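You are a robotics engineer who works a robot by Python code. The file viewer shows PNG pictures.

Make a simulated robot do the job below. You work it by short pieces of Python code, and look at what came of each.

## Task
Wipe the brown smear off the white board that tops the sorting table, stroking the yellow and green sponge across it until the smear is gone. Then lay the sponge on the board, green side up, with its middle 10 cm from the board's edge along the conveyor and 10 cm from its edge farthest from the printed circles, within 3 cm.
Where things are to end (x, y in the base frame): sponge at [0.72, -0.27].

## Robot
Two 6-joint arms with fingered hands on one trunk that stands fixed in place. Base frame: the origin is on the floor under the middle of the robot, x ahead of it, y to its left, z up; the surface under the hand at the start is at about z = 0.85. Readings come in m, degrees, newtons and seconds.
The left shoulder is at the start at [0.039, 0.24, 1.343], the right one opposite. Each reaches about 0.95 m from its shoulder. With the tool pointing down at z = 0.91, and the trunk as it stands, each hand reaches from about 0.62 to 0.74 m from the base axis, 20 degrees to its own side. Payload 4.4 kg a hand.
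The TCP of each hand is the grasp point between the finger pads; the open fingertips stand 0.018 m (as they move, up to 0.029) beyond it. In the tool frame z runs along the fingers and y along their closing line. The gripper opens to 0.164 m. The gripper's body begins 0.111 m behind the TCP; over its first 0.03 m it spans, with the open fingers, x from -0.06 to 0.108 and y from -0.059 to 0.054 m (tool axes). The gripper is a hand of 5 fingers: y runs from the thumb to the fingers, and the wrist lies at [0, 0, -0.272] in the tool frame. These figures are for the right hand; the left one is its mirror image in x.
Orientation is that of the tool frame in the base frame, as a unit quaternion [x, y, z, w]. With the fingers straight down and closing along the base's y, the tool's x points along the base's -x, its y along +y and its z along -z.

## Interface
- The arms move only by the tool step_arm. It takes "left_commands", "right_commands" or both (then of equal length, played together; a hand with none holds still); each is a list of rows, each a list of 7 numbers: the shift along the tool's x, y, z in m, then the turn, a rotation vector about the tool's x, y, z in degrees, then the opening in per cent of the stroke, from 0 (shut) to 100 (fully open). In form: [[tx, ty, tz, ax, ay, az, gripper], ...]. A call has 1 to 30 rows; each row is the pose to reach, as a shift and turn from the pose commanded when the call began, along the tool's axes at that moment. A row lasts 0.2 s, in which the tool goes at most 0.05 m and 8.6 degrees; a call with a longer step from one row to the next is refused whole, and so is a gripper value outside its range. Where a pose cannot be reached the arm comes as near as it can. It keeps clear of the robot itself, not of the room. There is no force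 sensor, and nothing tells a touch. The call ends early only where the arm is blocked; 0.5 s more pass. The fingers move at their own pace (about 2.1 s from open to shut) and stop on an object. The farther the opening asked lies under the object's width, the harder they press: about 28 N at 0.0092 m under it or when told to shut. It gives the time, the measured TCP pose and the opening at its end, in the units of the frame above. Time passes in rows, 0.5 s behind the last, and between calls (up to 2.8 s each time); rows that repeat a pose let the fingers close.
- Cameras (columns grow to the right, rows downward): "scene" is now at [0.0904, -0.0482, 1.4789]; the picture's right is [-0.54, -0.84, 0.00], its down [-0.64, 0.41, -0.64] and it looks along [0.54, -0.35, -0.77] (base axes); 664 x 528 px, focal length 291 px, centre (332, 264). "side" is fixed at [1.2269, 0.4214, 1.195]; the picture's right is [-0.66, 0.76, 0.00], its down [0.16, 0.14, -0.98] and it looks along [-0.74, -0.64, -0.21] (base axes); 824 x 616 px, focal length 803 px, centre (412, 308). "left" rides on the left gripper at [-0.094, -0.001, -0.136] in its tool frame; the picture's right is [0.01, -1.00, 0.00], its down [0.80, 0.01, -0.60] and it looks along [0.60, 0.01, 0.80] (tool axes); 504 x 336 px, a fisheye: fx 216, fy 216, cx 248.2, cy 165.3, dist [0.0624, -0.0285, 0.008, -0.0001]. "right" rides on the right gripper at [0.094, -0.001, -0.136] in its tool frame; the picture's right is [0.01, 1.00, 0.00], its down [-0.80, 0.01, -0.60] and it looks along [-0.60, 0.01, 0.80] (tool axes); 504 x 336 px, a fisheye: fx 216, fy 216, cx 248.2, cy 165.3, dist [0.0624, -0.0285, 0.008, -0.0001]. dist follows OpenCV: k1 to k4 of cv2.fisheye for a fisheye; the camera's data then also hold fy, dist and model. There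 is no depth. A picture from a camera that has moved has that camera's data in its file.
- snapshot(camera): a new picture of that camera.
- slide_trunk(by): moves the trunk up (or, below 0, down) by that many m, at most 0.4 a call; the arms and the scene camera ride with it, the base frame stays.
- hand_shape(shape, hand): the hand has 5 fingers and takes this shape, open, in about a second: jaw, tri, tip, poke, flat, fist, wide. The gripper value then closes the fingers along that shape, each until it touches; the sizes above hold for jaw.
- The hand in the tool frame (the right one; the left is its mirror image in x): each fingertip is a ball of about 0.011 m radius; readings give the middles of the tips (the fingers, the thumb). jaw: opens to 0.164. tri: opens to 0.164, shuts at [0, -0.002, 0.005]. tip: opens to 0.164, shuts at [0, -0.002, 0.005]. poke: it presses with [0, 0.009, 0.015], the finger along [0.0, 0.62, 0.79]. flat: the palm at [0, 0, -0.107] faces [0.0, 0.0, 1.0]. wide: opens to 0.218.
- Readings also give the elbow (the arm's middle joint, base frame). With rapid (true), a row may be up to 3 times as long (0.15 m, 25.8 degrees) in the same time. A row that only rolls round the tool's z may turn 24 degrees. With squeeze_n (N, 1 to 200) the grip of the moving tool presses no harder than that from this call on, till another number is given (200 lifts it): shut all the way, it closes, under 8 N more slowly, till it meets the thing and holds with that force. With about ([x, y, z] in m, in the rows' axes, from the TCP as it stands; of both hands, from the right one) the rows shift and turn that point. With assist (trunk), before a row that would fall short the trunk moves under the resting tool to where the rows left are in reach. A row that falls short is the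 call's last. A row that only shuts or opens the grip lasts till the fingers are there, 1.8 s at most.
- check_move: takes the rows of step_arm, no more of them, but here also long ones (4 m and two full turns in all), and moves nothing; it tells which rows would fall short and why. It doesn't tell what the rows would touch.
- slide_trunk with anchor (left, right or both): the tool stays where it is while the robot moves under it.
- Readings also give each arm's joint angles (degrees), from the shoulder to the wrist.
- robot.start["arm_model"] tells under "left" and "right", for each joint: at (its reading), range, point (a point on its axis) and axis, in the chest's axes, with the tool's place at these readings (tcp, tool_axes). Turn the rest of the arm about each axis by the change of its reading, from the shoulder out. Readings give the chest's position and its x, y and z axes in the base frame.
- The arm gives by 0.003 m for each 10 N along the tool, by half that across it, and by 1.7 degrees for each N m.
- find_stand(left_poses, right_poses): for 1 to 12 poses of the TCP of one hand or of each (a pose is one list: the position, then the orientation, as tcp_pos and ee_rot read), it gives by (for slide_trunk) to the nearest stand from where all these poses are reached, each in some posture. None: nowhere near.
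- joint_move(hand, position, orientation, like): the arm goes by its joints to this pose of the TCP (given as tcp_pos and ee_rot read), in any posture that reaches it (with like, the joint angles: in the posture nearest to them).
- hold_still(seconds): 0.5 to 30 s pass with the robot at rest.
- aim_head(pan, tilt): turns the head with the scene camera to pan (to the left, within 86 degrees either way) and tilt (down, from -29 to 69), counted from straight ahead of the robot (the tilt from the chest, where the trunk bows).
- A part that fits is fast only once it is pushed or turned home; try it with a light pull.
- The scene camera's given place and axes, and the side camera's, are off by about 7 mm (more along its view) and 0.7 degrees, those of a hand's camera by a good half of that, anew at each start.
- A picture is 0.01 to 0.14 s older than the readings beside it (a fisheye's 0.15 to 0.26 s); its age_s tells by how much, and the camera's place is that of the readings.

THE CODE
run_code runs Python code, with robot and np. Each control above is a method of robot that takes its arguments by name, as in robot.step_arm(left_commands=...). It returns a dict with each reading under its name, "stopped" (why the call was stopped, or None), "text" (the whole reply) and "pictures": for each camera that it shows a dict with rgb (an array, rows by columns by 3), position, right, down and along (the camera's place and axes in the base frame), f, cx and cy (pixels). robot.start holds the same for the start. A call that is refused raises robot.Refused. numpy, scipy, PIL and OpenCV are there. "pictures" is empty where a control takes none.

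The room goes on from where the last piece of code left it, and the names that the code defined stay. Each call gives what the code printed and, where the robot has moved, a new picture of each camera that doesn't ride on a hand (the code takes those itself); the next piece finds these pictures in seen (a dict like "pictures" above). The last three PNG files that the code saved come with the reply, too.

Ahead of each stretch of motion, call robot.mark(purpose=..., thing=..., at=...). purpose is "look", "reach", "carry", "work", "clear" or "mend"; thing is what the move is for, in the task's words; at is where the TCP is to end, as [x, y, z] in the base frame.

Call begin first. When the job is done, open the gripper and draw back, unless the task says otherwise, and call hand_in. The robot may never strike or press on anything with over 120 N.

Request:
begin()

```text
The code runs in /workdir/runs/start0.
t: 0.0
left_tcp_pos: [0.6528, 0.2413, 0.9995]
left_ee_rot: [0.0, 1.0, 0.001, -0.001]
left_grip_width: 0.1637
left_shape: jaw
left_fingertips: [[-0.0433, 0.0926, 0.006], [-0.0141, 0.0925, 0.006], [0.0145, 0.0931, 0.0062], [0.0435, 0.0924, 0.0055], [-0.0004, -0.0971, 0.0029]]
left_joint angles: [53.8, 15.6, 0.0, 63.5, 18.0, -115.1, 99.4]
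left_elbow: [0.3423, 0.2843, 1.1599]
right_tcp_pos: [0.3772, -0.5381, 1.0994]
right_ee_rot: [-0.001, 1.0, 0.0, -0.002]
right_grip_width: 0.1638
right_shape: jaw
right_fingertips: [[0.0435, 0.093, 0.0054], [0.0142, 0.0932, 0.0071], [-0.014, 0.093, 0.0069], [-0.0433, 0.0926, 0.0071], [-0.0001, -0.0961, 0.0041]]
right_joint angles: [-7.4, 107.2, 0.0, 106.0, -75.4, 78.0, 103.4]
right_elbow: [0.0502, -0.5816, 1.4353]
trunk travel left (down, up): [-0.586, 0.156]
chest position: [0.0096, -0.0018, 1.3327]
chest axes: [[0.9999, 0.0002, -0.0117], [-0.0002, 1.0, 0.0023], [0.0117, -0.0023, 0.9999]]
head pan, tilt: [-32.9, 49.6]
at 0 s; pictures: scene, side
```

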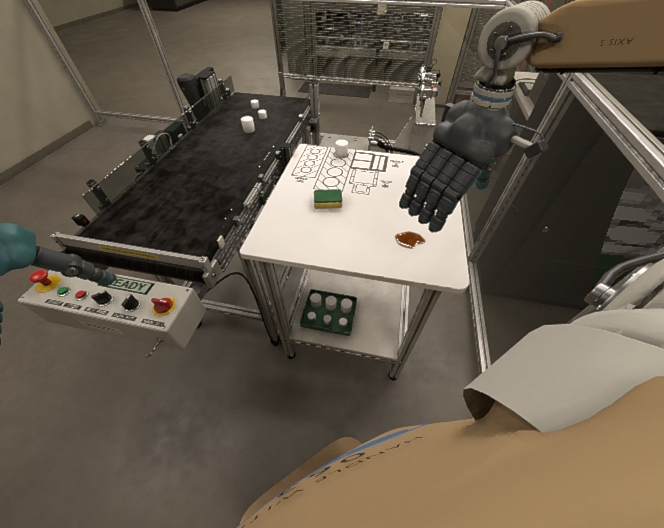

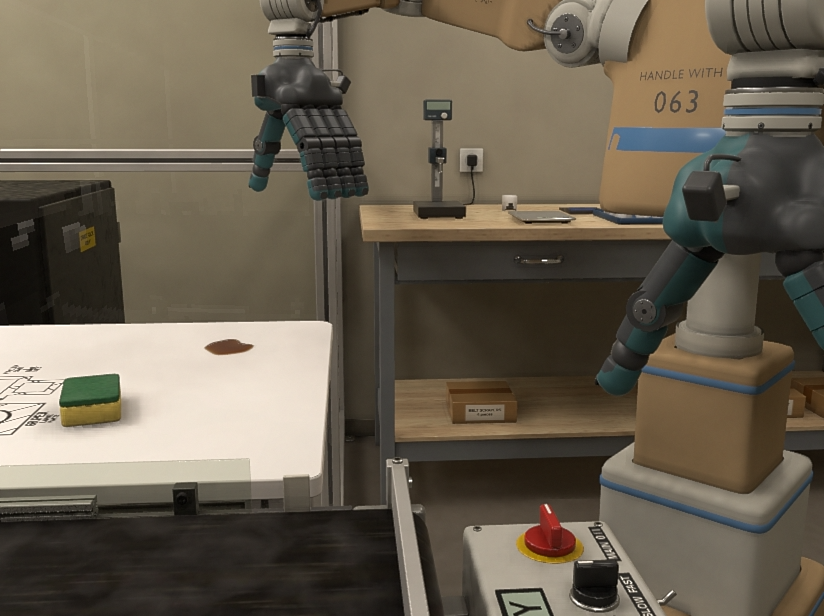

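```python
import numpy as np, cv2
from PIL import Image
print(robot.start.keys())
P = robot.start['pictures']
for k,v in P.items():
    print(k,{a:b for a,b in v.items() if a!='rgb'})
print(robot.start['arm_model'])
r=robot.snapshot(camera='right')
print(r['text'])
pr=r['pictures']['right']
print({a:b for a,b in pr.items() if a!='rgb'})
Image.fromarray(pr['rgb']).resize((1008,672),Image.LANCZOS).save('right0.png')
Image.fromarray(P['scene']['rgb'][120:320,220:500]).resize((1400,1000),Image.LANCZOS).save('scene0.png')
Image.fromarray(P['side']['rgb'][290:530,0:360]).resize((1440,960),Image.LANCZOS).save('side0.png')
```

```text
dict_keys(['stopped', 'text', 't', 'left_tcp_pos', 'left_ee_rot', 'left_grip_width', 'left_shape', 'left_fingertips', 'left_joint angles', 'left_elbow', 'right_tcp_pos', 'right_ee_rot', 'right_grip_width', 'right_shape', 'right_fingertips', 'right_joint angles', 'right_elbow', 'trunk travel left (down, up)', 'chest position', 'chest axes', 'head pan, tilt', 'pictures', 'arm_model'])
scene {'position': array([ 0.0904, -0.0482,  1.4789]), 'right': array([-0.5423, -0.8402,  0.0013]), 'down': array([-0.644 ,  0.4147, -0.6428]), 'along': array([ 0.5395, -0.3494, -0.766 ]), 'f': 291.1, 'cx': 332.0, 'cy': 264.0, 'age_s': 0.096}
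right {'position': array([ 0.2842, -0.5403,  1.2358]), 'right': array([-0.0115,  0.9999,  0.0019]), 'down': array([0.8024, 0.0081, 0.5967]), 'along': array([ 0.5966,  0.0083, -0.8025]), 'f': 216.0, 'cx': 248.2, 'cy': 165.3, 'fy': 216.0, 'dist': array([ 0.0624, -0.0285,  0.008 , -0.0001]), 'model': 'fisheye', 'age_s': 0.213}
left {'position': array([0.7482, 0.2389, 1.1347]), 'right': array([-0.0107, -0.9999, -0.001 ]), 'down': array([-0.7997,  0.0079,  0.6002]), 'along': array([-0.6002,  0.0073, -0.7998]), 'f': 216.0, 'cx': 248.2, 'cy': 165.3, 'fy': 216.0, 'dist': array([ 0.0624, -0.0285,  0.008 , -0.0001]), 'model': 'fisheye', 'age_s': 0.239}
side {'position': array([1.2269, 0.4214, 1.195 ]), 'right': array([-0.6551,  0.7555,  0.    ]), 'down': array([ 0.1614,  0.1399, -0.9769]), 'along': array([-0.7381, -0.64  , -0.2136]), 'f': 803.0, 'cx': 412.0, 'cy': 308.0, 'age_s': 0.115}
{'left': {'at': [53.78, 15.58, 0.0, 63.48, 18.04, -115.11, 99.42], 'range': [[-66.0, 170.0], [-23.0, 147.0], [0.0, 0.0], [2.0, 144.0], [-164.0, 164.0], [-115.0, 115.0], [-172.0, 172.0]], 'point': [[0.012, 0.1735, 0.0007], [0.0291, 0.2429, 0.009], [0.115, 0.2585, -0.0513], [0.3335, 0.2874, -0.168], [0.4404, 0.2794, -0.1485], [0.6371, 0.247, -0.0509], [0.638, 0.2468, -0.1059]], 'axis': [[0.0017, -0.956, -0.2933], [0.5863, -0.2366, 0.7748], [0.0, 0.0, 0.0], [-0.021, -0.9605, -0.2775], [-0.8862, 0.1463, -0.4396], [-0.1633, -0.9866, 0.0008], [-0.0165, 0.0035, 0.9999]], 'slides': [False, False, False, False, False, False, False], 'tcp': [0.6416, 0.246, -0.3228], 'tool_axes': [[-0.9999, -0.0004, -0.0165], [-0.0003, 1.0, -0.0035], [0.0165, -0.0035, -0.9999]]}, 'right': {'at': [-7.39, 107.19, 0.0, 105.99, -75.38, 78.02, 103.38], 'range': [[-66.0, 170.0], [-23.0, 147.0], [0.0, 0.0], [2.0, 144.0], [-164.0, 164.0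], [-115.0, 115.0], [-172.0, 172.0]], 'point': [[0.012, -0.1673, 0.0015], [0.0092, -0.2392, 0.0018], [0.009, -0.3405, 0.0334], [0.0392, -0.578, 0.1035], [0.1473, -0.583, 0.091], [0.3591, -0.5328, 0.0479], [0.3599, -0.533, -0.0071]], 'axis': [[-0.0018, -0.9546, 0.2977], [-0.9924, 0.0383, 0.1168], [0.0, 0.0, 0.0], [0.1229, 0.2952, 0.9475], [0.9545, 0.2261, -0.1943], [-0.2318, 0.9727, -0.0067], [0.0148, -0.0034, -0.9999]], 'slides': [False, False, False, False, False, False, False], 'tcp': [0.3632, -0.5337, -0.224], 'tool_axes': [[-0.9999, -0.0005, -0.0148], [-0.0005, 1.0, -0.0034], [0.0148, -0.0034, -0.9999]]}}
taken
{'position': array([ 0.2842, -0.5403,  1.2358]), 'right': array([-0.0115,  0.9999,  0.0019]), 'down': array([0.8024, 0.0081, 0.5967]), 'along': array([ 0.5966,  0.0083, -0.8025]), 'f': 216.0, 'cx': 248.2, 'cy': 165.3, 'fy': 216.0, 'dist': array([ 0.0624, -0.0285,  0.008 , -0.0001]), 'model': 'fisheye', 'age_s': 0.213}
at 0 s; pictures: right0.png, scene0.png, side0.png
```

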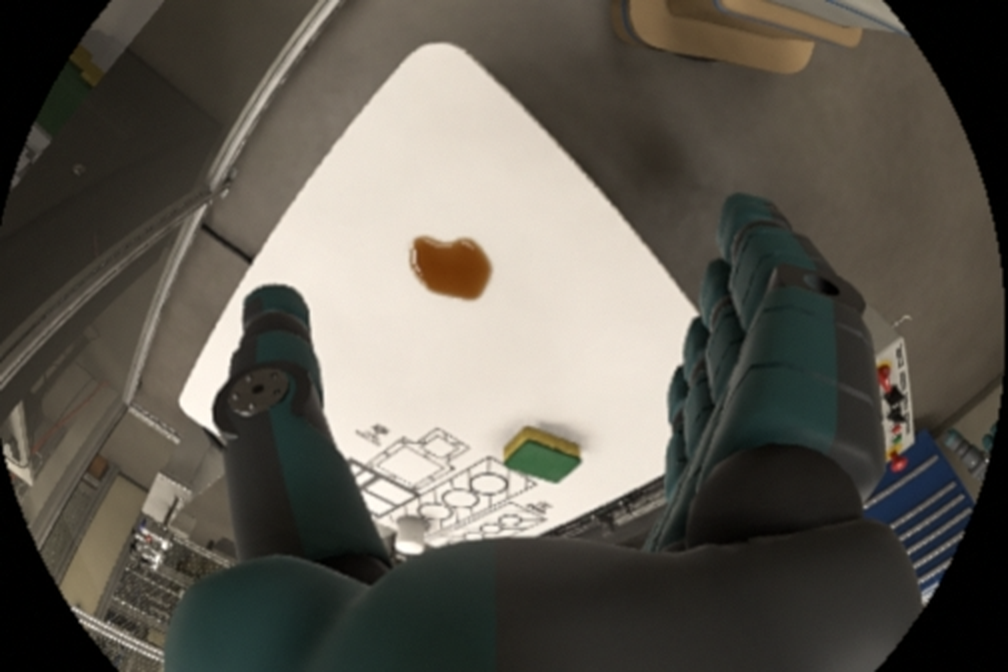

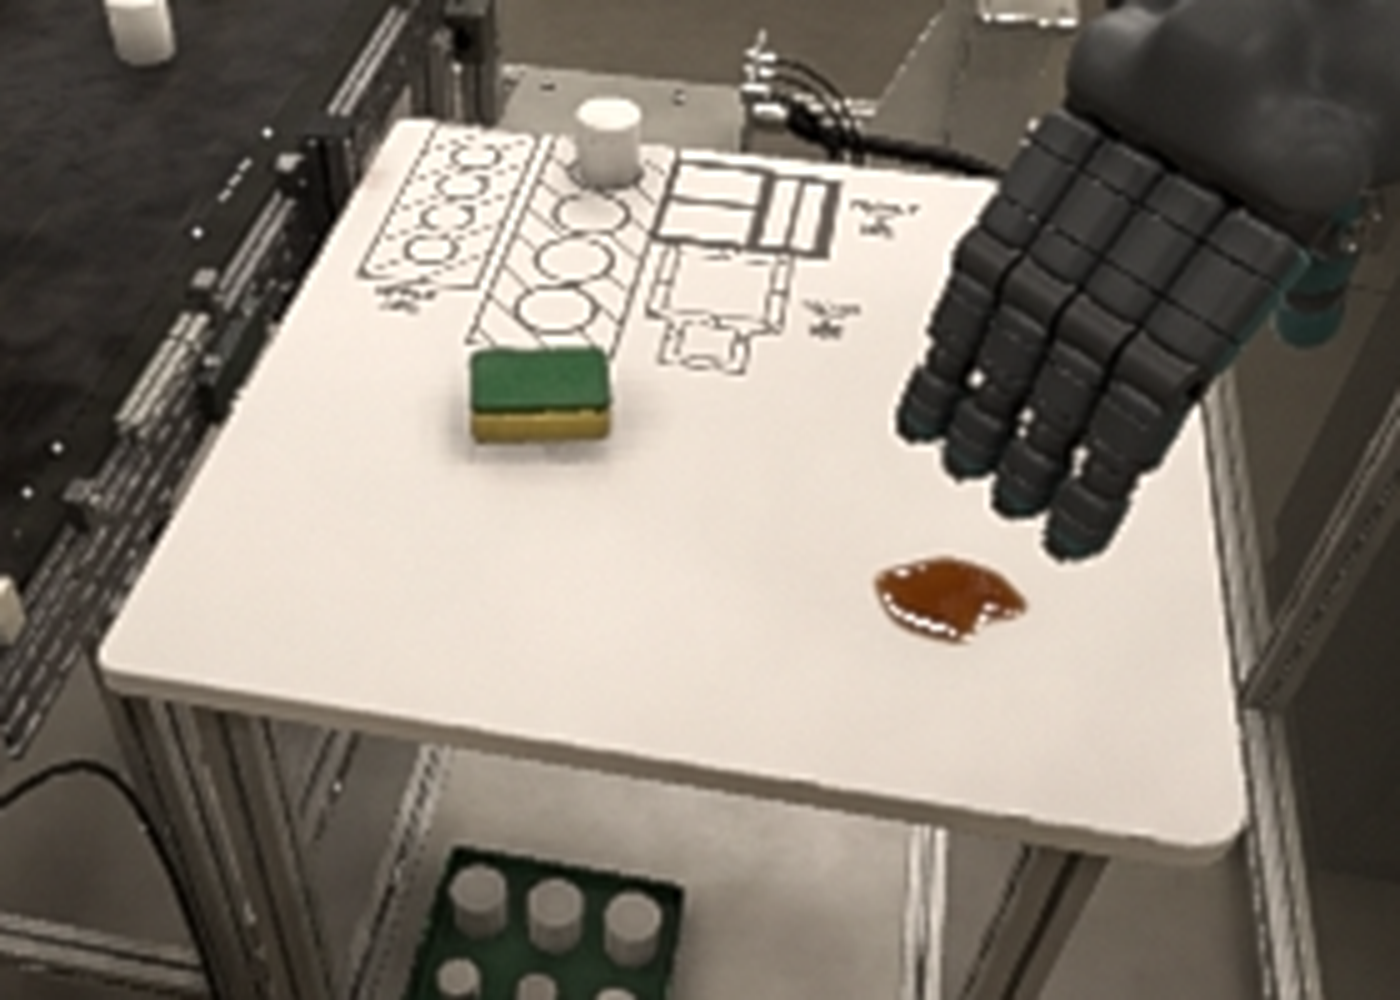

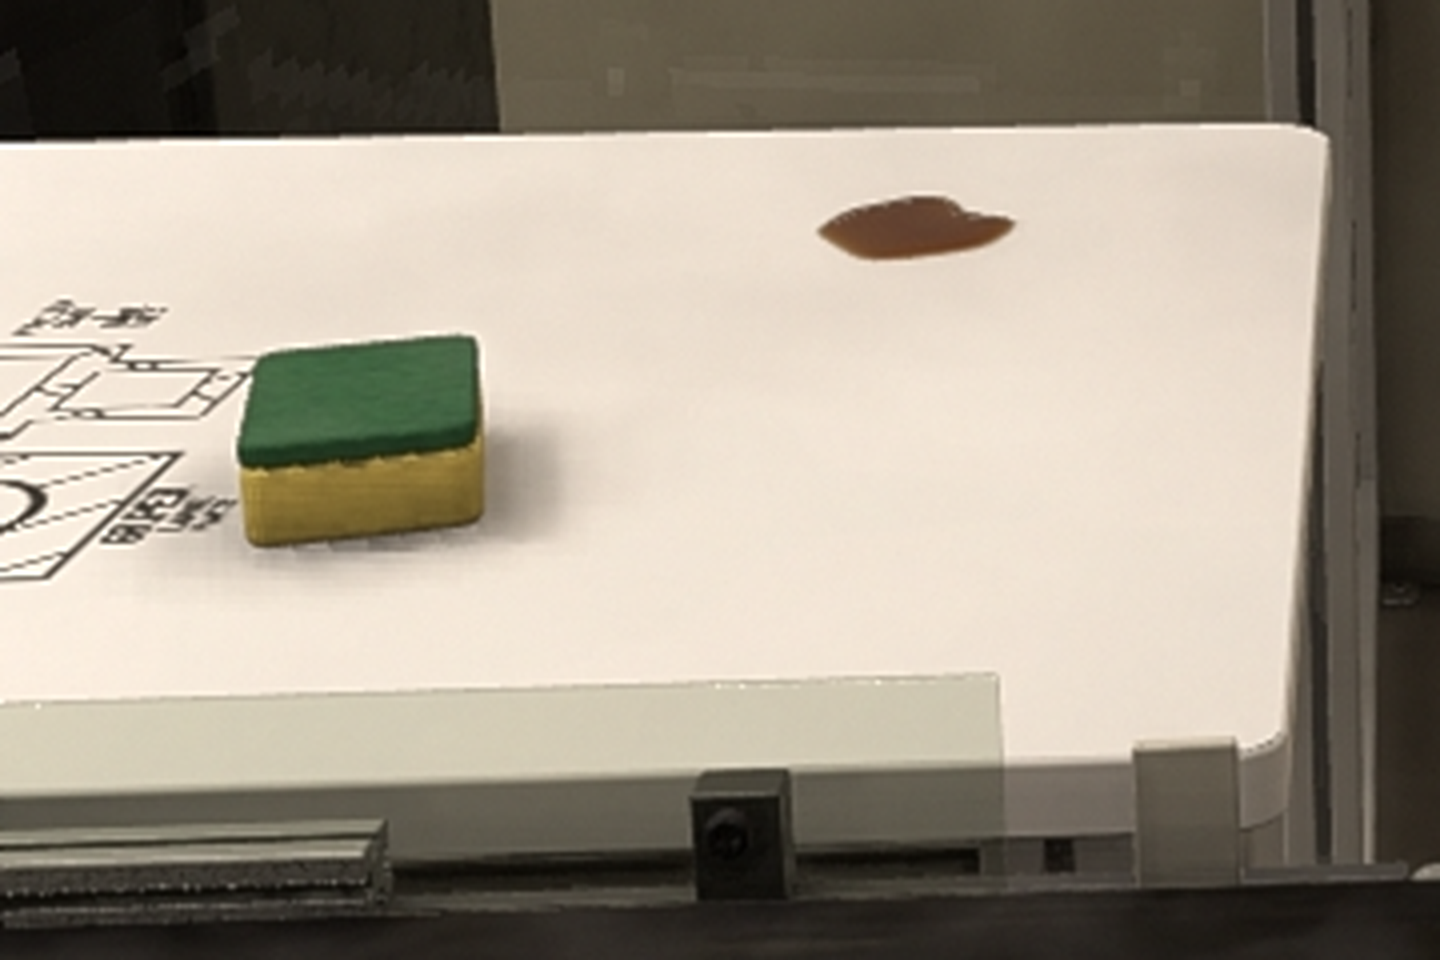

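```python
from scipy.spatial.transform import Rotation as Rot
def ray(c,u,v):
    if c.get('model')=='fisheye':
        K=np.array([[c['f'],0,c['cx']],[0,c['fy'],c['cy']],[0,0,1.]])
        xy=cv2.fisheye.undistortPoints(np.array([[[u,v]]],float),K,np.array(c['dist'],float))[0,0]
    else: xy=((u-c['cx'])/c['f'],(v-c['cy'])/c['f'])
    d=xy[0]*c['right']+xy[1]*c['down']+c['along']
    return d/np.linalg.norm(d)
def proj(c,p):
    d=np.array(p,float)-c['position']
    x,y,z=d@c['right'],d@c['down'],d@c['along']
    if c.get('model')=='fisheye':
        r=np.hypot(x,y); th=np.arctan2(r,z); k=c['dist']
        td=th*(1+k[0]*th**2+k[1]*th**4+k[2]*th**6+k[3]*th**8)
        return np.array([c['cx']+c['f']*td*x/r,c['cy']+c['fy']*td*y/r])
    return np.array([c['cx']+c['f']*x/z,c['cy']+c['f']*y/z])
def onz(c,u,v,z):
    d=ray(c,u,v); return c['position']+d*(z-c['position'][2])/d[2]
def tri(obs):
    A=np.zeros((3,3));b=np.zeros(3)
    for c,u,v in obs:
        d=ray(c,u,v);M=np.eye(3)-np.outer(d,d);A+=M;b+=M@c['position']
    p=np.linalg.solve(A,b)
    return p,[np.round(proj(c,p)-(u,v),1) for c,u,v in obs]
S,D,H=P['scene'],P['side'],pr
sc=lambda x,y:(S,220+x/5-.5,120+y/5-.5)
sd=lambda x,y:(D,x/4-.5,290+y/4-.5)
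hd=lambda x,y:(H,x/2-.5,y/2-.5)
np.set_printoptions(precision=4,suppress=True)
print('smear',tri([sc(950,598),sd(915,228),hd(451,267)]))
# sponge top corners
print('near-left',tri([sc(472,408),sd(482,440),hd(581,460)]))
print('near-right',tri([sc(611,405),sd(477,335),hd(527,438)]))
print('far-right',tri([sc(609,348),sd(256,353),hd(503,462)]))
print('far-left',tri([sc(470,350),sd(236,455),hd(556,484)]))
print('board near left',tri([sc(100,668),sd(1285,745)]))
print('board near right',tri([sc(1240,840),sd(1325,128),hd(440,42)]))
for z in (0.84,0.85,0.86):
  print(z)
  for nm,o in [('sm',sc(950,598)),('sm',sd(915,228)),('sm',hd(451,267)),('nl',sc(97,672)),('nr',sc(1245,850)),('fl',sc(397,118)),('bot near left',sc(474,442)),('bot near right',sc(609,439)),('bot nl',sd(485,520)),('bot fl',sd(246,548))]:
    print('  ',nm,onz(*o,z))
Image.fromarray(H['rgb'][190:270,230:320]).resize((1080,960),Image.BICUBIC).save('a.png')
Image.fromarray(S['rgb'][180:220,305:355]).resize((1000,800),Image.BICUBIC).save('b.png')
```

```text
smear (array([ 0.4894, -0.5867,  0.8597]), [array([ 0.5, -2.4]), array([6.5, 4.5]), array([-1.8,  1.9])])
near-left (array([ 0.7706, -0.4199,  0.8835]), [array([ 0.6, -1.1]), array([4.9, 4.8]), array([-0.4,  1.5])])
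near-right (array([ 0.7236, -0.4989,  0.8854]), [array([ 0.8, -1.6]), array([7.3, 7.1]), array([-0.9,  2.8])])
far-right (array([ 0.7782, -0.5312,  0.8847]), [array([ 0.1, -1.5]), array([9. , 7.9]), array([-1.8,  2.9])])
far-left (array([ 0.8271, -0.4503,  0.8851]), [array([ 0.2, -1.6]), array([6.9, 6.3]), array([-0.9,  1.5])])
board near left (array([ 0.7158, -0.1358,  0.8545]), [array([ 0.9, -2.1]), array([5.5, 3.6])])
board near right (array([ 0.2747, -0.5866,  0.8642]), [array([-0.5, -3.1]), array([3.3, 2.6]), array([-1.2, -1.7])])
0.84
   sm [ 0.4951 -0.5953  0.84  ]
   sm [ 0.4357 -0.6775  0.84  ]
   sm [ 0.4956 -0.5852  0.84  ]
   nl [ 0.7217 -0.1298  0.84  ]
   nr [ 0.2683 -0.598   0.84  ]
   fl [ 1.2022 -0.5936  0.84  ]
   bot near left [ 0.7834 -0.4245  0.84  ]
   bot near right [ 0.7361 -0.5039  0.84  ]
   bot nl [ 0.7409 -0.4879  0.84  ]
   bot fl [ 0.8023 -0.5209  0.84  ]
0.85
   sm [ 0.4888 -0.5867  0.85  ]
   sm [ 0.458  -0.6465  0.85  ]
   sm [ 0.4902 -0.5841  0.85  ]
   nl [ 0.7118 -0.1286  0.85  ]
   nr [ 0.2655 -0.5894  0.85  ]
   fl [ 1.1848 -0.585   0.85  ]
   bot near left [ 0.7726 -0.4186  0.85  ]
   bot near right [ 0.726  -0.4968  0.85  ]
   bot nl [ 0.7546 -0.4623  0.85  ]
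   bot fl [ 0.8142 -0.4943  0.85  ]
0.86
   sm [ 0.4825 -0.5782  0.86  ]
   sm [ 0.4803 -0.6156  0.86  ]
   sm [ 0.4849 -0.5829  0.86  ]
   nl [ 0.702  -0.1273  0.86  ]
   nr [ 0.2627 -0.5807  0.86  ]
   fl [ 1.1674 -0.5765  0.86  ]
   bot near left [ 0.7617 -0.4127  0.86  ]
   bot near right [ 0.7159 -0.4896  0.86  ]
   bot nl [ 0.7683 -0.4367  0.86  ]
   bot fl [ 0.8262 -0.4678  0.86  ]
at 0 s; pictures: a.png, b.png
```

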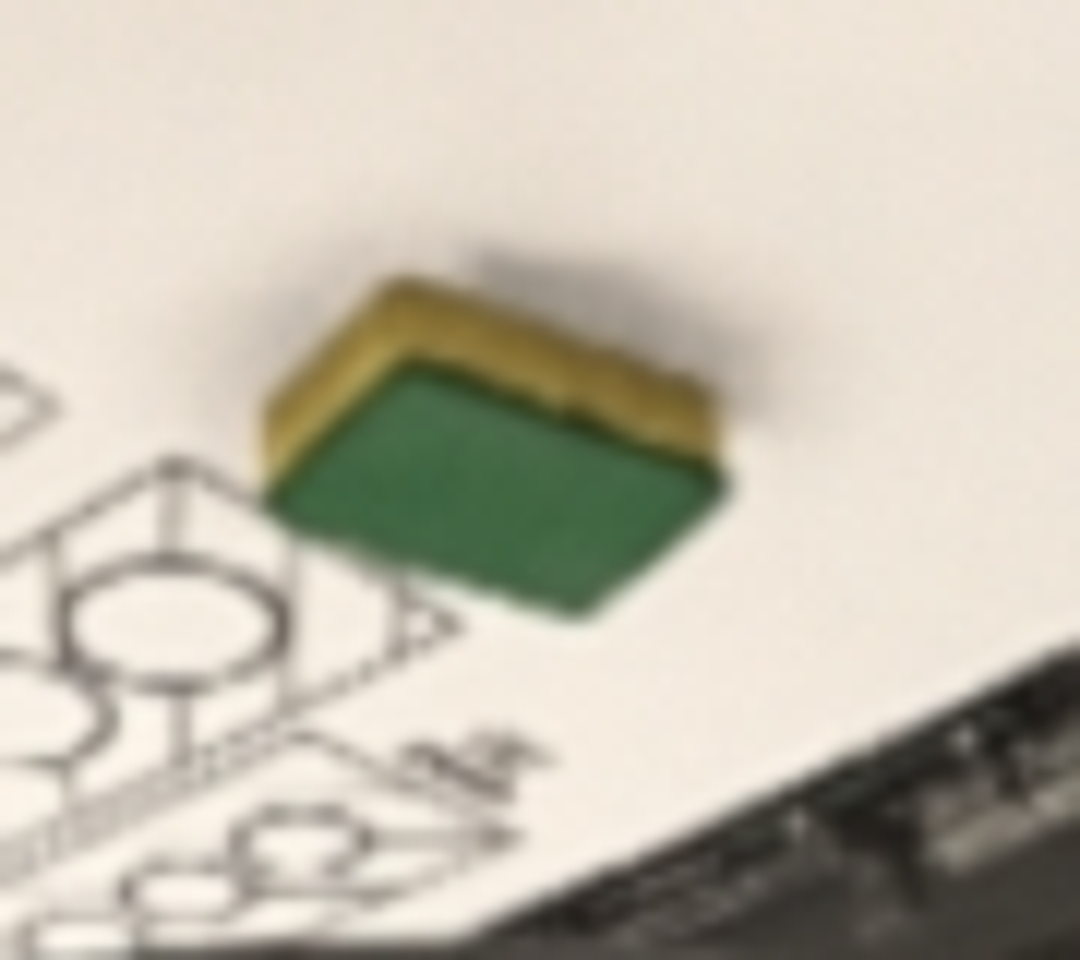

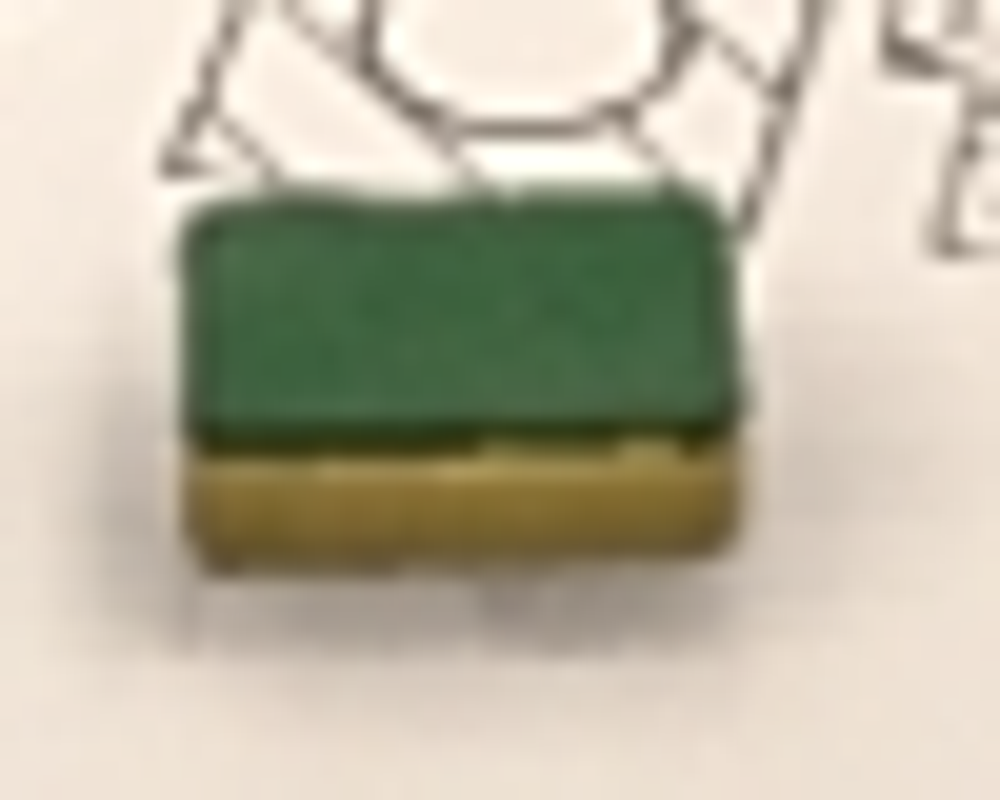

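```python
def Rtool(yaw,tx=0,ty=0):
    # yaw: direction of tool y (thumb->fingers) in base, deg from +x ; tx,ty tilt about tool x / y
    a=np.radians(yaw); y=np.array([np.cos(a),np.sin(a),0]); z=np.array([0,0,-1.]); x=np.cross(y,z)
    return Rot.from_matrix(np.c_[x,y,z])*Rot.from_rotvec([tx,ty,0],degrees=True)
def pose(p,R): return [float(a) for a in p]+[float(a) for a in R.as_quat()]
sp=np.array([0.775,-0.475,0.875])
for yaw in (-30.7,59.3,149.3,-120.7):
    r=robot.find_stand(right_poses=[pose(sp,Rtool(yaw))])
    print(yaw,r['text'])
for yaw in (-30.7,59.3,149.3,-120.7):
    r=robot.find_stand(right_poses=[pose([0.49,-0.585,0.875],Rtool(yaw))])
    print('smear',yaw,r['text'])
```

```text
-30.7 by: None
59.3 by: None
149.3 by: None
-120.7 by: None
smear -30.7 by: -0.2
smear 59.3 by: -0.2
smear 149.3 by: -0.2
smear -120.7 by: -0.2
at 0 s; pictures: scene, side
```

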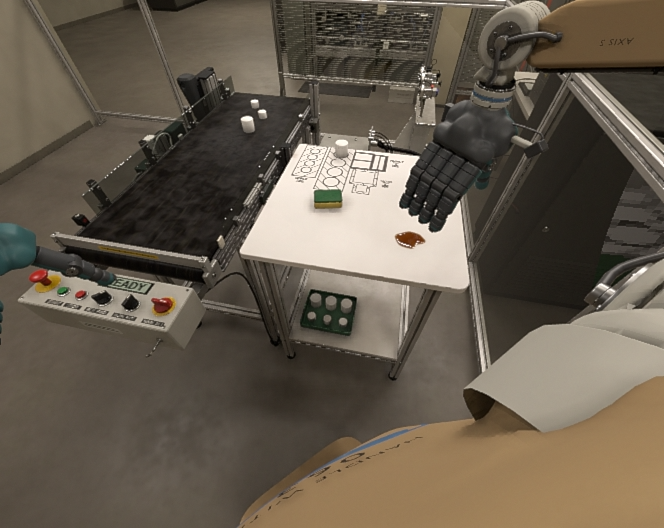

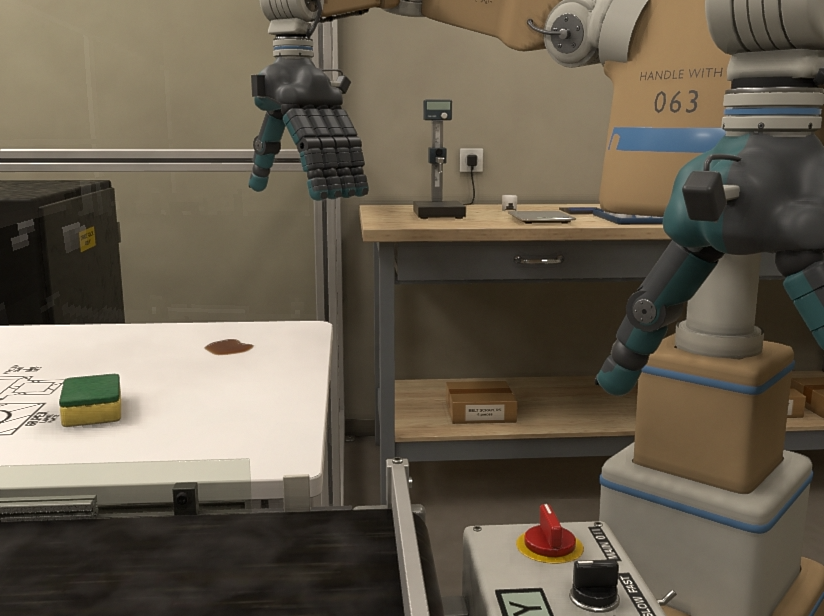

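```python
def Rlean(yaw,lean,az):
    # lean the fingers by `lean` deg toward azimuth az
    a=np.radians(az); h=np.array([np.cos(a),np.sin(a),0]); ax=np.cross([0,0,-1.],h)
    return Rot.from_rotvec(ax*np.radians(lean))*Rtool(yaw)
for yaw in (-30.7,59.3,149.3,-120.7):
  out=[]
  for lean in (10,15,20,25,30,35,40,50,60):
    r=robot.find_stand(right_poses=[pose(sp,Rlean(yaw,lean,-30.7))])
    out.append((lean,r['text']))
  print(yaw,out)
for yaw in (-30.7,59.3,149.3,-120.7):
  out=[]
  for lean in (0,5,10,15,20,25,30,35,40,50,60):
    r=robot.find_stand(right_poses=[pose([0.72,-0.27,0.875],Rlean(yaw,lean,yaw if 0 else 0))])
    out.append((lean,r['text']))
  print('place',yaw,out)
```

```text
-30.7 [(10, 'by: None'), (15, 'by: None'), (20, 'by: None'), (25, 'by: None'), (30, 'by: -0.3'), (35, 'by: -0.3'), (40, 'by: -0.4'), (50, 'by: -0.4'), (60, 'by: -0.3')]
59.3 [(10, 'by: None'), (15, 'by: None'), (20, 'by: None'), (25, 'by: None'), (30, 'by: -0.3'), (35, 'by: -0.3'), (40, 'by: -0.4'), (50, 'by: -0.4'), (60, 'by: -0.3')]
149.3 [(10, 'by: None'), (15, 'by: None'), (20, 'by: None'), (25, 'by: None'), (30, 'by: -0.3'), (35, 'by: -0.3'), (40, 'by: -0.4'), (50, 'by: -0.4'), (60, 'by: -0.3')]
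-120.7 [(10, 'by: None'), (15, 'by: None'), (20, 'by: None'), (25, 'by: None'), (30, 'by: -0.3'), (35, 'by: -0.3'), (40, 'by: -0.4'), (50, 'by: -0.4'), (60, 'by: -0.3')]
place -30.7 [(0, 'by: None'), (5, 'by: None'), (10, 'by: -0.2'), (15, 'by: -0.2'), (20, 'by: -0.2'), (25, 'by: -0.3'), (30, 'by: -0.2'), (35, 'by: -0.2'), (40, 'by: -0.1'), (50, 'by: -0.1'), (60, 'by: -0.1')]
place 59.3 [(0, 'by: None'), (5, 'by: None'), (10, 'by: -0.2'), (15, 'by: -0.2'), (20, 'by: -0.2'), (25, 'by: -0.3'), (30, 'by: -0.2'), (35, 'by: -0.2'), (40, 'by: -0.1'), (50, 'by: -0.1'), (60, 'by: -0.1')]
place 149.3 [(0, 'by: None'), (5, 'by: None'), (10, 'by: -0.2'), (15, 'by: -0.2'), (20, 'by: -0.2'), (25, 'by: -0.3'), (30, 'by: -0.2'), (35, 'by: -0.2'), (40, 'by: -0.1'), (50, 'by: -0.1'), (60, 'by: -0.1')]
place -120.7 [(0, 'by: None'), (5, 'by: None'), (10, 'by: -0.2'), (15, 'by: -0.2'), (20, 'by: -0.2'), (25, 'by: -0.3'), (30, 'by: -0.2'), (35, 'by: -0.2'), (40, 'by: -0.1'), (50, 'by: -0.1'), (60, 'by: -0.1')]
at 0 s; pictures: scene, side
```

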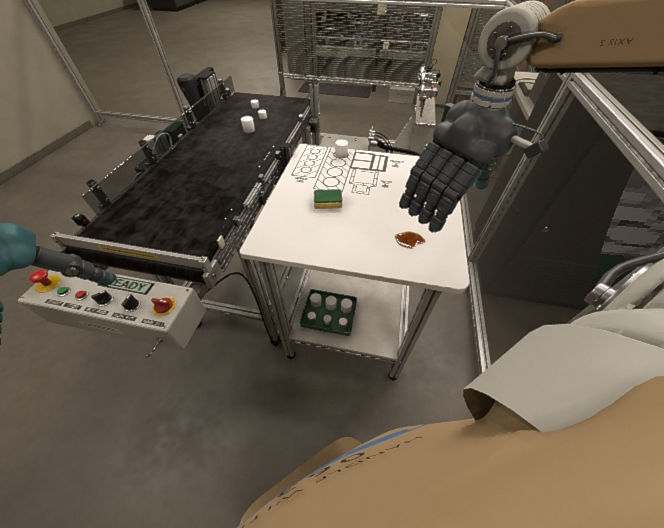

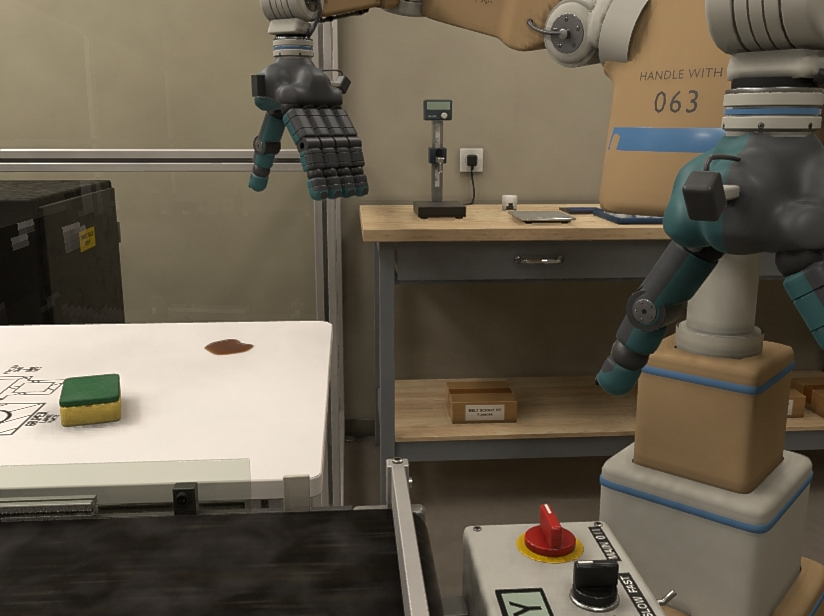

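```python
from scipy.optimize import least_squares
AM=robot.start['arm_model']
C0=np.array(robot.start['chest position']); CA=np.array(robot.start['chest axes']).T  # columns = axes
def fk(side,q,dz=0,C=None,A=None):
    m=AM[side]; R=np.eye(3); t=np.zeros(3); pts=[]
    for i in range(7):
        p=np.array(m['point'][i]); a=np.array(m['axis'][i]); pts.append(R@p+t)
        if np.linalg.norm(a)<.5: continue
        Ri=Rot.from_rotvec(a/np.linalg.norm(a)*np.radians(q[i]-m['at'][i])).as_matrix()
        t=R@(p-Ri@p)+t; R=R@Ri
    C=(C0+[0,0,dz]) if C is None else C; A=CA if A is None else A
    return C+A@(R@np.array(m['tcp'])+t), Rot.from_matrix(A@R@np.array(m['tool_axes']).T), [C+A@p for p in pts]
idx=[0,1,3,4,5,6]
def ik(side,p,R,dz,q0):
    lo=np.array([AM[side]['range'][i][0] for i in idx]);hi=np.array([AM[side]['range'][i][1] for i in idx])
    def full(x):
        q=np.zeros(7);q[idx]=x;return q
    def f(x):
        pp,RR,_=fk(side,full(x),dz); return np.r_[pp-p,0.2*(RR*R.inv()).as_rotvec()]
    s=least_squares(f,np.clip(np.array(q0,float)[idx],lo+1e-3,hi-1e-3),bounds=(lo,hi))
    return full(s.x),np.linalg.norm(s.fun)
qR0=np.array(AM['right']['at']);qL0=np.array(AM['left']['at'])
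print(fk('right',qR0)[0],fk('right',qR0)[1].as_quat())
rng=np.random.default_rng(0)
def allik(side,p,R,dz,n=25):
    sols=[];best=9
    for k in range(n):
        q0=np.array([rng.uniform(*r) if r[1]>r[0] else 0 for r in AM[side]['range']])
        q,e=ik(side,np.array(p),R,dz,q0);best=min(best,e)
        if e<1e-3 and not any(np.abs(q-s).max()<3 for s in sols): sols.append(q)
    return sols,best
for dz in (-0.1,-0.15,-0.2,-0.25):
  for lean in (20,23,26,30):
    s,b=allik('right',sp,Rlean(59.3,lean,-18),dz,10)
    print(dz,lean,round(b,4),[np.round(q).tolist() for q in s])
Image.fromarray(P['left']['rgb']).resize((1008,672),Image.LANCZOS).save('left0.png')
```

```text
[ 0.3702 -0.5349  1.1032] [-0.0004  1.     -0.0005  0.0016]
-0.1 20 0.0032 []
-0.1 23 0.0 [[62.0, 31.0, 0.0, 26.0, 21.0, -70.0, -71.0], [62.0, 31.0, 0.0, 26.0, -159.0, 70.0, 109.0]]
-0.1 26 0.0 [[56.0, 31.0, 0.0, 37.0, 21.0, -71.0, -69.0], [56.0, 31.0, 0.0, 37.0, -159.0, 71.0, 111.0]]
-0.1 30 0.0 [[51.0, 31.0, 0.0, 46.0, 21.0, -70.0, -66.0], [51.0, 31.0, 0.0, 46.0, -159.0, 70.0, 114.0]]
-0.15 20 0.0 [[70.0, 33.0, 0.0, 19.0, 21.0, -73.0, -74.0]]
-0.15 23 0.0 [[62.0, 33.0, 0.0, 33.0, 22.0, -77.0, -70.0], [62.0, 33.0, 0.0, 33.0, -158.0, 77.0, 110.0]]
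-0.15 26 0.0 [[58.0, 33.0, 0.0, 42.0, 22.0, -78.0, -68.0], [58.0, 33.0, 0.0, 42.0, -158.0, 78.0, 112.0]]
-0.15 30 0.0 [[53.0, 33.0, 0.0, 50.0, -159.0, 77.0, 115.0], [53.0, 33.0, 0.0, 50.0, 21.0, -77.0, -65.0]]
-0.2 20 0.0 [[71.0, 34.0, 0.0, 24.0, -159.0, 80.0, 107.0], [71.0, 34.0, 0.0, 24.0, 21.0, -80.0, -73.0]]
-0.2 23 0.0 [[65.0, 35.0, 0.0, 36.0, 22.0, -83.0, -70.0]]
-0.2 26 0.0 [[61.0, 35.0, 0.0, 44.0, -158.0, 83.0, 112.0], [61.0, 35.0, 0.0, 44.0, 22.0, -83.0, -67.0]]
-0.2 30 0.0 [[56.0, 35.0, 0.0, 52.0, 22.0, -82.0, -65.0], [56.0, 35.0, 0.0, 52.0, -158.0, 82.0, 115.0]]
-0.25 20 0.0 [[75.0, 36.0, 0.0, 24.0, 20.0, -84.0, -73.0]]
-0.25 23 0.0 [[69.0, 36.0, 0.0, 36.0, 22.0, -87.0, -70.0], [69.0, 36.0, 0.0, 36.0, -158.0, 87.0, 110.0]]
-0.25 26 0.0 [[64.0, 36.0, 0.0, 45.0, 22.0, -87.0, -68.0], [64.0, 36.0, 0.0, 45.0, -158.0, 87.0, 112.0]]
-0.25 30 0.0 [[60.0, 37.0, 0.0, 53.0, -157.0, 87.0, 115.0], [60.0, 37.0, 0.0, 53.0, 23.0, -87.0, -65.0]]
at 0 s; pictures: left0.png
```

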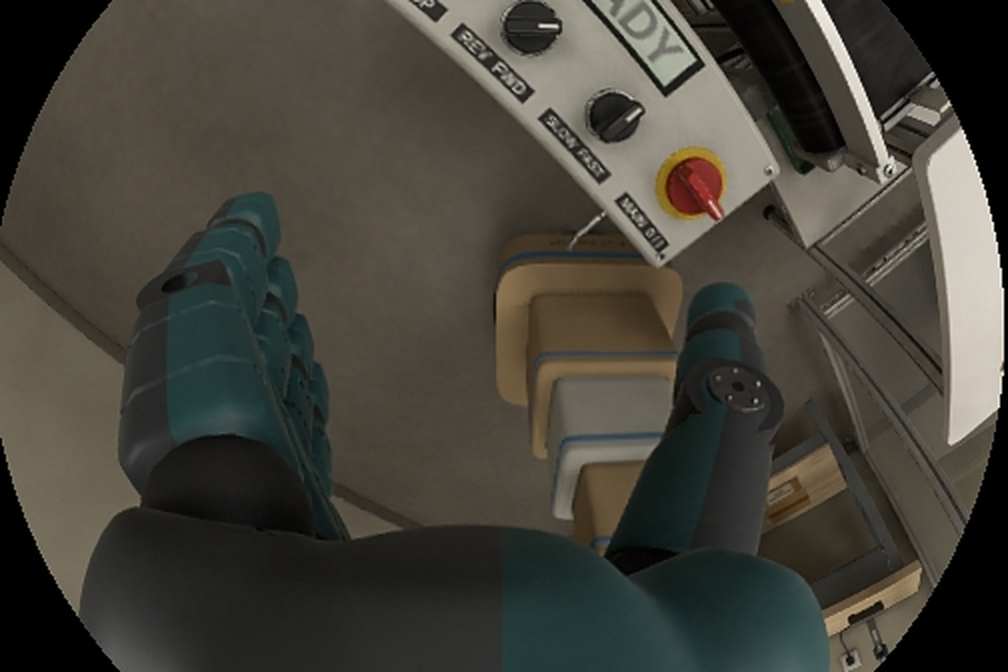

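```python
L=P['left']
print('main switch',tri([(S,162,304),(D,549,525),(L,695/2,187/2)]))
print('slow/fast',tri([(S,130,302),(D,595,575),(L,614/2,117/2)]))
# smear outline
def smear_mask(c,roi):
    im=c['rgb'].astype(float); m=((im[...,0]-im[...,2])>45)&(im[...,0]>im[...,1]*1.2)
    mm=np.zeros_like(m); mm[roi[1]:roi[3],roi[0]:roi[2]]=m[roi[1]:roi[3],roi[0]:roi[2]]; return mm
for c,roi in ((H,(195,108,255,160)),(S,(385,225,435,255))):
    m=smear_mask(c,roi); vs,us=np.nonzero(m)
    pts=np.array([onz(c,u,v,0.85)[:2] for u,v in zip(us,vs)])
    print(pts.mean(0))
    for a in range(-90,90,15):
        d=np.array([np.cos(np.radians(a)),np.sin(np.radians(a))]); s=(pts-[0.49,-0.585])@d
        print('  ',a,round(s.min(),3),round(s.max(),3),round(np.ptp(s),3))
# left arm
for dz in (-0.1,-0.15):
    q,e=ik('left',fk('left',qL0)[0],fk('left',qL0)[1],dz,qL0);print('anchor',dz,np.round(q),e)
print('post foot', tri([(S,470,262),(D,326,330)]))
print('post', [onz(S,*uv,z) for uv,z in (((470,262),0.85),((565,85),1.25))])
for yaw,az in ((59.3,-18),(45,-32),(30,-47),(75,-2),(90,13)):
    R=Rlean(yaw,23,az)
    for dx in (-0.09,0,0.09):
        p=np.array([0.49,-0.585,0.877])+dx*np.array([np.cos(np.radians(yaw-90)),np.sin(np.radians(yaw-90)),0])
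        q,e=ik('right',p,R,-0.15,[30,65,0,90,-130,90,110]); print(yaw,dx,np.round(q),round(e,4),fk('right',q,-0.15)[2][3])
```

```text
main switch (array([0.6581, 0.0948, 0.8531]), [array([ 0.3, -2. ]), array([7. , 7.8]), array([3.1, 2.7])])
slow/fast (array([0.7043, 0.162 , 0.855 ]), [array([ 0.1, -1.2]), array([5.3, 5. ]), array([2.4, 1.7])])
[ 0.4915 -0.5831]
   -90 -0.039 0.038 0.077
   -75 -0.039 0.037 0.076
   -60 -0.037 0.035 0.073
   -45 -0.037 0.035 0.072
   -30 -0.036 0.035 0.07
   -15 -0.033 0.034 0.068
   0 -0.031 0.038 0.069
   15 -0.038 0.043 0.081
   30 -0.043 0.044 0.087
   45 -0.044 0.044 0.088
   60 -0.043 0.043 0.086
   75 -0.04 0.041 0.081
[ 0.4912 -0.5897]
   -90 -0.033 0.041 0.074
   -75 -0.028 0.038 0.066
   -60 -0.032 0.036 0.068
   -45 -0.033 0.034 0.067
   -30 -0.033 0.031 0.064
   -15 -0.032 0.032 0.064
   0 -0.032 0.036 0.069
   15 -0.038 0.039 0.078
   30 -0.043 0.042 0.085
   45 -0.045 0.042 0.087
   60 -0.045 0.04 0.085
   75 -0.043 0.037 0.08
anchor -0.1 [  74.   19.    0.   37.   21. -115.   96.] 0.03992367654620528
anchor -0.15 [  86.   20.    0.   21.   19. -115.   93.] 0.04380237657180786
post foot (array([ 0.3001, -0.6076,  0.8754]), [array([-3.7,  9.9]), array([-10.9, -11.4])])
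post [array([ 0.3275, -0.6685,  0.85  ]), array([ 0.4009, -0.8388,  1.25  ])]
59.3 -0.09 [ -26.  111.    0.  117. -103.   43.  156.] 0.0069 [ 0.0499 -0.5762  1.2949]
59.3 0 [   3.   77.    0.  100. -114.   75.  133.] 0.0 [ 0.0635 -0.5848  1.105 ]
59.3 0.09 [  22.   63.    0.   78. -124.   83.  116.] 0.0 [ 0.1506 -0.5477  1.0544]
45 -0.09 [  -6.   84.    0.  120. -118.   77.  166.] 0.0 [ 0.0352 -0.5936  1.1454]
45 0 [   7.   72.    0.  102. -122.   84.  148.] 0.0 [ 0.0789 -0.5761  1.0801]
45 0.09 [  22.   64.    0.   80. -129.   85.  131.] 0.0 [ 0.147  -0.5488  1.0538]
30 -0.09 [   8.   63.    0.  118. -133.  103.  172.] 0.0038 [ 0.0899 -0.5544  1.0303]
30 0 [  12.   66.    0.  102. -131.   94.  161.] 0.0 [ 0.1033 -0.5607  1.0507]
30 0.09 [  21.   63.    0.   81. -134.   89.  146.] 0.0 [ 0.1455 -0.5487  1.0521]
75 -0.09 [-28. 111.   0. 108. -84.  40. 121.] 0.0224 [ 0.0494 -0.5764  1.2941]
75 0 [   1.   80.    0.   96. -104.   69.  112.] 0.0 [ 0.0561 -0.5889  1.1216]
75 0.09 [  24.   63.    0.   76. -118.   83.   99.] 0.0 [ 0.1564 -0.5456  1.0549]
90 -0.09 [-31. 111.   0.  97. -60.  40.  80.] 0.0214 [ 0.0487 -0.5767  1.2929]
90 0 [  2.  80.   0.  91. -96.  69.  91.] 0.0 [ 0.0593 -0.5886  1.1215]
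90 0.09 [  25.   62.    0.   74. -113.   84.   83.] 0.0 [ 0.1637 -0.5425  1.0547]
at 0 s; pictures: none, as the robot has not moved
```

```python
def rows_from(p0,R0,path):
    out=[]
    for p,R,g in path:
        out.append([float(a) for a in R0.inv().apply(np.array(p)-p0)]+[float(a) for a in (R0.inv()*R).as_rotvec(degrees=True)]+[float(g)])
    return out
def meas(r,side): return np.array(r[side+'_tcp_pos']),Rot.from_quat(r[side+'_ee_rot'])
pR,RR=meas(robot.start,'right'); pL,RL=meas(robot.start,'left')
for dz in (-0.12,-0.16,-0.2):
  for lean in (18,20,22,24,26):
    R=Rlean(59.3,lean,-18)
    r=robot.check_move(right_commands=rows_from(pR,RR,[(sp+[0,0,-dz+0.065],R,100),(sp+[0,0,-dz],R,100)]))
    print(dz,lean,r['text'])
for p,lean in (([0.62,0.30,1.22],45),([0.66,0.28,1.21],35),([0.64,0.30,1.21],40),([0.60,0.32,1.2],50)):
    R=Rlean(90,lean,0); q,e=ik('left',np.array(p),R,0,qL0)
    print(p,lean,np.round(q),round(e,4),robot.check_move(left_commands=rows_from(pL,RL,[(p,R,100)]))['text'])
```

```text
-0.12 18 right hand would fall short: row 2 (row 2: the arm is stretched; short by 0.01 m and 0.0 degrees; the last pose is in reach with the trunk moved by -0.05 m; with assist the robot looks for a place from which the rows are in reach)
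right fingertips at the last pose, as now bent (base frame): [[0.782, -0.375, 0.987], [0.806, -0.389, 0.996], [0.828, -0.403, 1.004], [0.852, -0.418, 1.013], [0.721, -0.559, 0.989]]
-0.12 20 every row is in reach
right fingertips at the last pose, as now bent (base frame): [[0.783, -0.375, 0.986], [0.806, -0.389, 0.996], [0.828, -0.403, 1.005], [0.852, -0.418, 1.015], [0.722, -0.559, 0.989]]
-0.12 22 every row is in reach
right fingertips at the last pose, as now bent (base frame): [[0.783, -0.375, 0.986], [0.806, -0.389, 0.996], [0.828, -0.403, 1.007], [0.851, -0.417, 1.017], [0.722, -0.559, 0.988]]
-0.12 24 every row is in reach
right fingertips at the last pose, as now bent (base frame): [[0.784, -0.375, 0.985], [0.806, -0.39, 0.997], [0.828, -0.403, 1.008], [0.85, -0.417, 1.019], [0.723, -0.559, 0.987]]
-0.12 26 every row is in reach
right fingertips at the last pose, as now bent (base frame): [[0.784, -0.376, 0.984], [0.806, -0.39, 0.997], [0.828, -0.403, 1.009], [0.85, -0.417, 1.021], [0.723, -0.56, 0.987]]
-0.16 18 every row is in reach
right fingertips at the last pose, as now bent (base frame): [[0.782, -0.375, 1.027], [0.806, -0.389, 1.036], [0.828, -0.403, 1.044], [0.852, -0.418, 1.053], [0.721, -0.559, 1.029]]
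-0.16 20 every row is in reach
right fingertips at the last pose, as now bent (base frame): [[0.782, -0.375, 1.026], [0.806, -0.389, 1.036], [0.828, -0.403, 1.045], [0.851, -0.418, 1.055], [0.722, -0.559, 1.029]]
-0.16 22 every row is in reach
right fingertips at the last pose, as now bent (base frame): [[0.783, -0.375, 1.026], [0.806, -0.39, 1.036], [0.828, -0.403, 1.047], [0.851, -0.417, 1.057], [0.722, -0.559, 1.028]]
-0.16 24 every row is in reach
right fingertips at the last pose, as now bent (base frame): [[0.783, -0.375, 1.025], [0.806, -0.39, 1.037], [0.828, -0.403, 1.048], [0.85, -0.417, 1.059], [0.722, -0.559, 1.027]]
-0.16 26 every row is in reach
right fingertips at the last pose, as now bent (base frame): [[0.784, -0.376, 1.024], [0.806, -0.39, 1.037], [0.827, -0.403, 1.049], [0.85, -0.417, 1.061], [0.723, -0.56, 1.027]]
-0.2 18 every row is in reach
right fingertips at the last pose, as now bent (base frame): [[0.782, -0.375, 1.067], [0.805, -0.389, 1.076], [0.828, -0.403, 1.084], [0.852, -0.418, 1.093], [0.721, -0.559, 1.069]]
-0.2 20 every row is in reach
right fingertips at the last pose, as now bent (base frame): [[0.782, -0.375, 1.066], [0.805, -0.39, 1.076], [0.828, -0.403, 1.085], [0.851, -0.418, 1.095], [0.721, -0.559, 1.069]]
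-0.2 22 every row is in reach
right fingertips at the last pose, as now bent (base frame): [[0.783, -0.375, 1.066], [0.806, -0.39, 1.076], [0.828, -0.403, 1.087], [0.851, -0.417, 1.097], [0.722, -0.559, 1.068]]
-0.2 24 every row is in reach
right fingertips at the last pose, as now bent (base frame): [[0.783, -0.376, 1.065], [0.806, -0.39, 1.077], [0.827, -0.403, 1.088], [0.85, -0.417, 1.099], [0.722, -0.559, 1.067]]
-0.2 26 every row is in reach
right fingertips at the last pose, as now bent (base frame): [[0.784, -0.376, 1.064], [0.806, -0.39, 1.077], [0.827, -0.403, 1.089], [0.849, -0.417, 1.101], [0.723, -0.56, 1.067]]
[0.62, 0.3, 1.22] 45 [  41.   37.    0.  118.   34. -108.  116.] 0.0 left hand would fall short: row 1 (row 1: joint 5 at its end (1 is at the shoulder); short by 0.217 m and 43.0 degrees; another posture of the arm reaches the last pose; with assist the robot looks for a place from which the rows are in reach)
left fingertips at the last pose, as now bent (base frame): [[0.653, 0.394, 1.247], [0.632, 0.394, 1.226], [0.613, 0.394, 1.207], [0.592, 0.394, 1.186], [0.62, 0.204, 1.219]]
[0.66, 0.28, 1.21] 35 [  51.   29.    0.  102.   28. -114.  109.] 0.0 left hand would fall short: row 1 (row 1: joint 5 at its end (1 is at the shoulder); short by 0.194 m and 31.0 degrees; another posture of the arm reaches the last pose; with assist the robot looks for a place from which the rows are in reach)
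left fingertips at the last pose, as now bent (base frame): [[0.697, 0.374, 1.231], [0.673, 0.374, 1.214], [0.65, 0.374, 1.198], [0.626, 0.374, 1.181], [0.66, 0.184, 1.209]]
[0.64, 0.3, 1.21] 40 [  45.   34.    0.  110.   32. -110.  113.] 0.0 left hand would fall short: row 1 (row 1: joint 5 at its end (1 is at the shoulder); short by 0.204 m and 37.0 degrees; another posture of the arm reaches the last pose; with assist the robot looks for a place from which the rows are in reach)
left fingertips at the last pose, as now bent (base frame): [[0.675, 0.394, 1.234], [0.653, 0.394, 1.215], [0.631, 0.394, 1.197], [0.609, 0.394, 1.179], [0.64, 0.204, 1.209]]
[0.6, 0.32, 1.2] 50 [ 31.  44.   0. 125.  36. -98. 120.] 0.0 left hand would fall short: row 1 (row 1: joint 5 at its end (1 is at the shoulder); short by 0.209 m and 47.0 degrees; another posture of the arm reaches the last pose; with assist the robot looks for a place from which the rows are in reach)
left fingertips at the last pose, as now bent (base frame): [[0.63, 0.414, 1.23], [0.612, 0.414, 1.208], [0.594, 0.414, 1.186], [0.575, 0.414, 1.164], [0.601, 0.224, 1.199]]
at 0 s; pictures: scene, side
```

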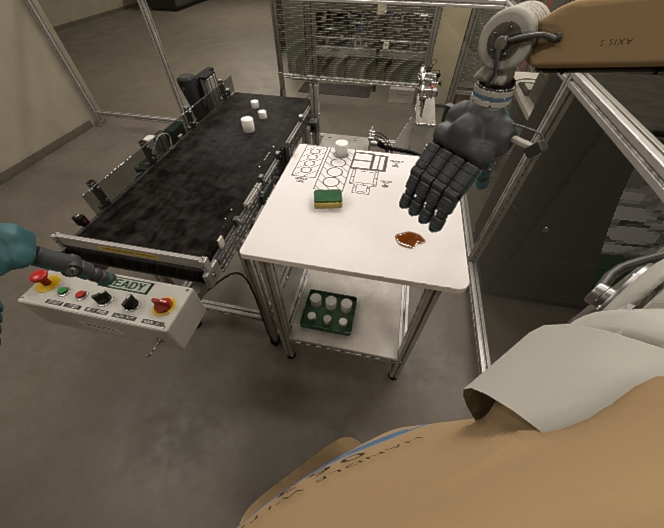

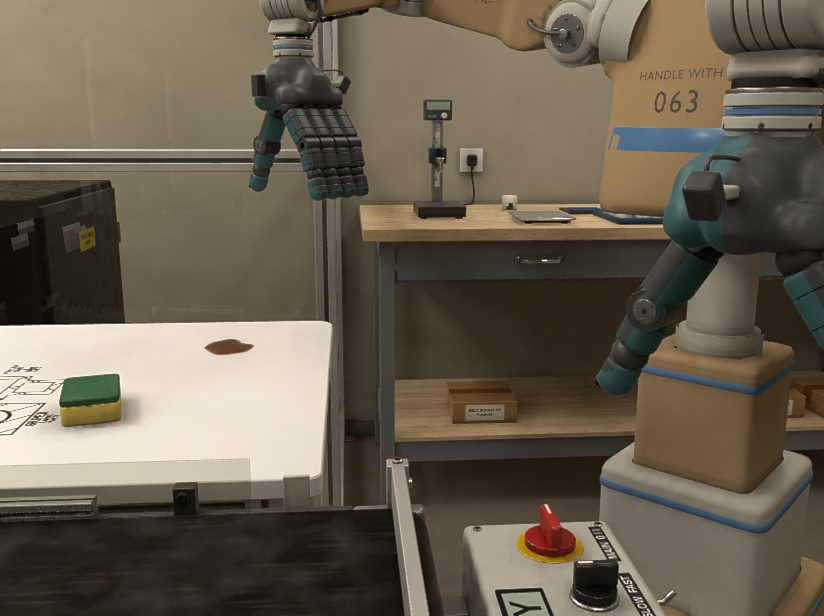

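```python
robot.mark(purpose='reach',thing='yellow and green sponge',at=[0.772,-0.473,0.877])
r=robot.hand_shape(shape='tri',hand='right'); print(r['text'])
h=robot.snapshot(camera='right')['pictures']['right']
Image.fromarray(h['rgb']).resize((1008,672),Image.LANCZOS).save('a.png')
```

```text
t: 0.9
left_tcp_pos: [0.6526, 0.2412, 0.9992]
left_ee_rot: [0.0, 1.0, 0.001, -0.001]
left_grip_width: 0.1637
left_shape: jaw
left_fingertips: [[-0.0433, 0.0926, 0.006], [-0.0141, 0.0925, 0.006], [0.0145, 0.0931, 0.0062], [0.0435, 0.0924, 0.0055], [-0.0004, -0.0971, 0.0029]]
left_joint angles: [53.8, 15.6, 0.0, 63.4, 18.0, -115.1, 99.4]
left_elbow: [0.3423, 0.2843, 1.1599]
right_tcp_pos: [0.3768, -0.5385, 1.0993]
right_ee_rot: [-0.001, 1.0, 0.0, -0.002]
right_grip_width: 0.1638
right_shape: tri
right_fingertips: [[0.0435, 0.093, 0.0054], [0.0142, 0.0932, 0.0071], [-0.014, 0.093, 0.0069], [-0.0433, 0.0926, 0.0071], [-0.0001, -0.0961, 0.0041]]
right_joint angles: [-6.7, 106.3, 0.0, 105.9, -76.0, 79.1, 103.5]
right_elbow: [0.052, -0.5839, 1.4301]
trunk travel left (down, up): [-0.586, 0.156]
chest position: [0.0096, -0.0019, 1.3327]
chest axes: [[0.9999, 0.0, -0.0117], [0.0, 1.0, 0.0024], [0.0117, -0.0024, 0.9999]]
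head pan, tilt: [-32.9, 49.6]
at 1 s; pictures: scene, side, a.png
```

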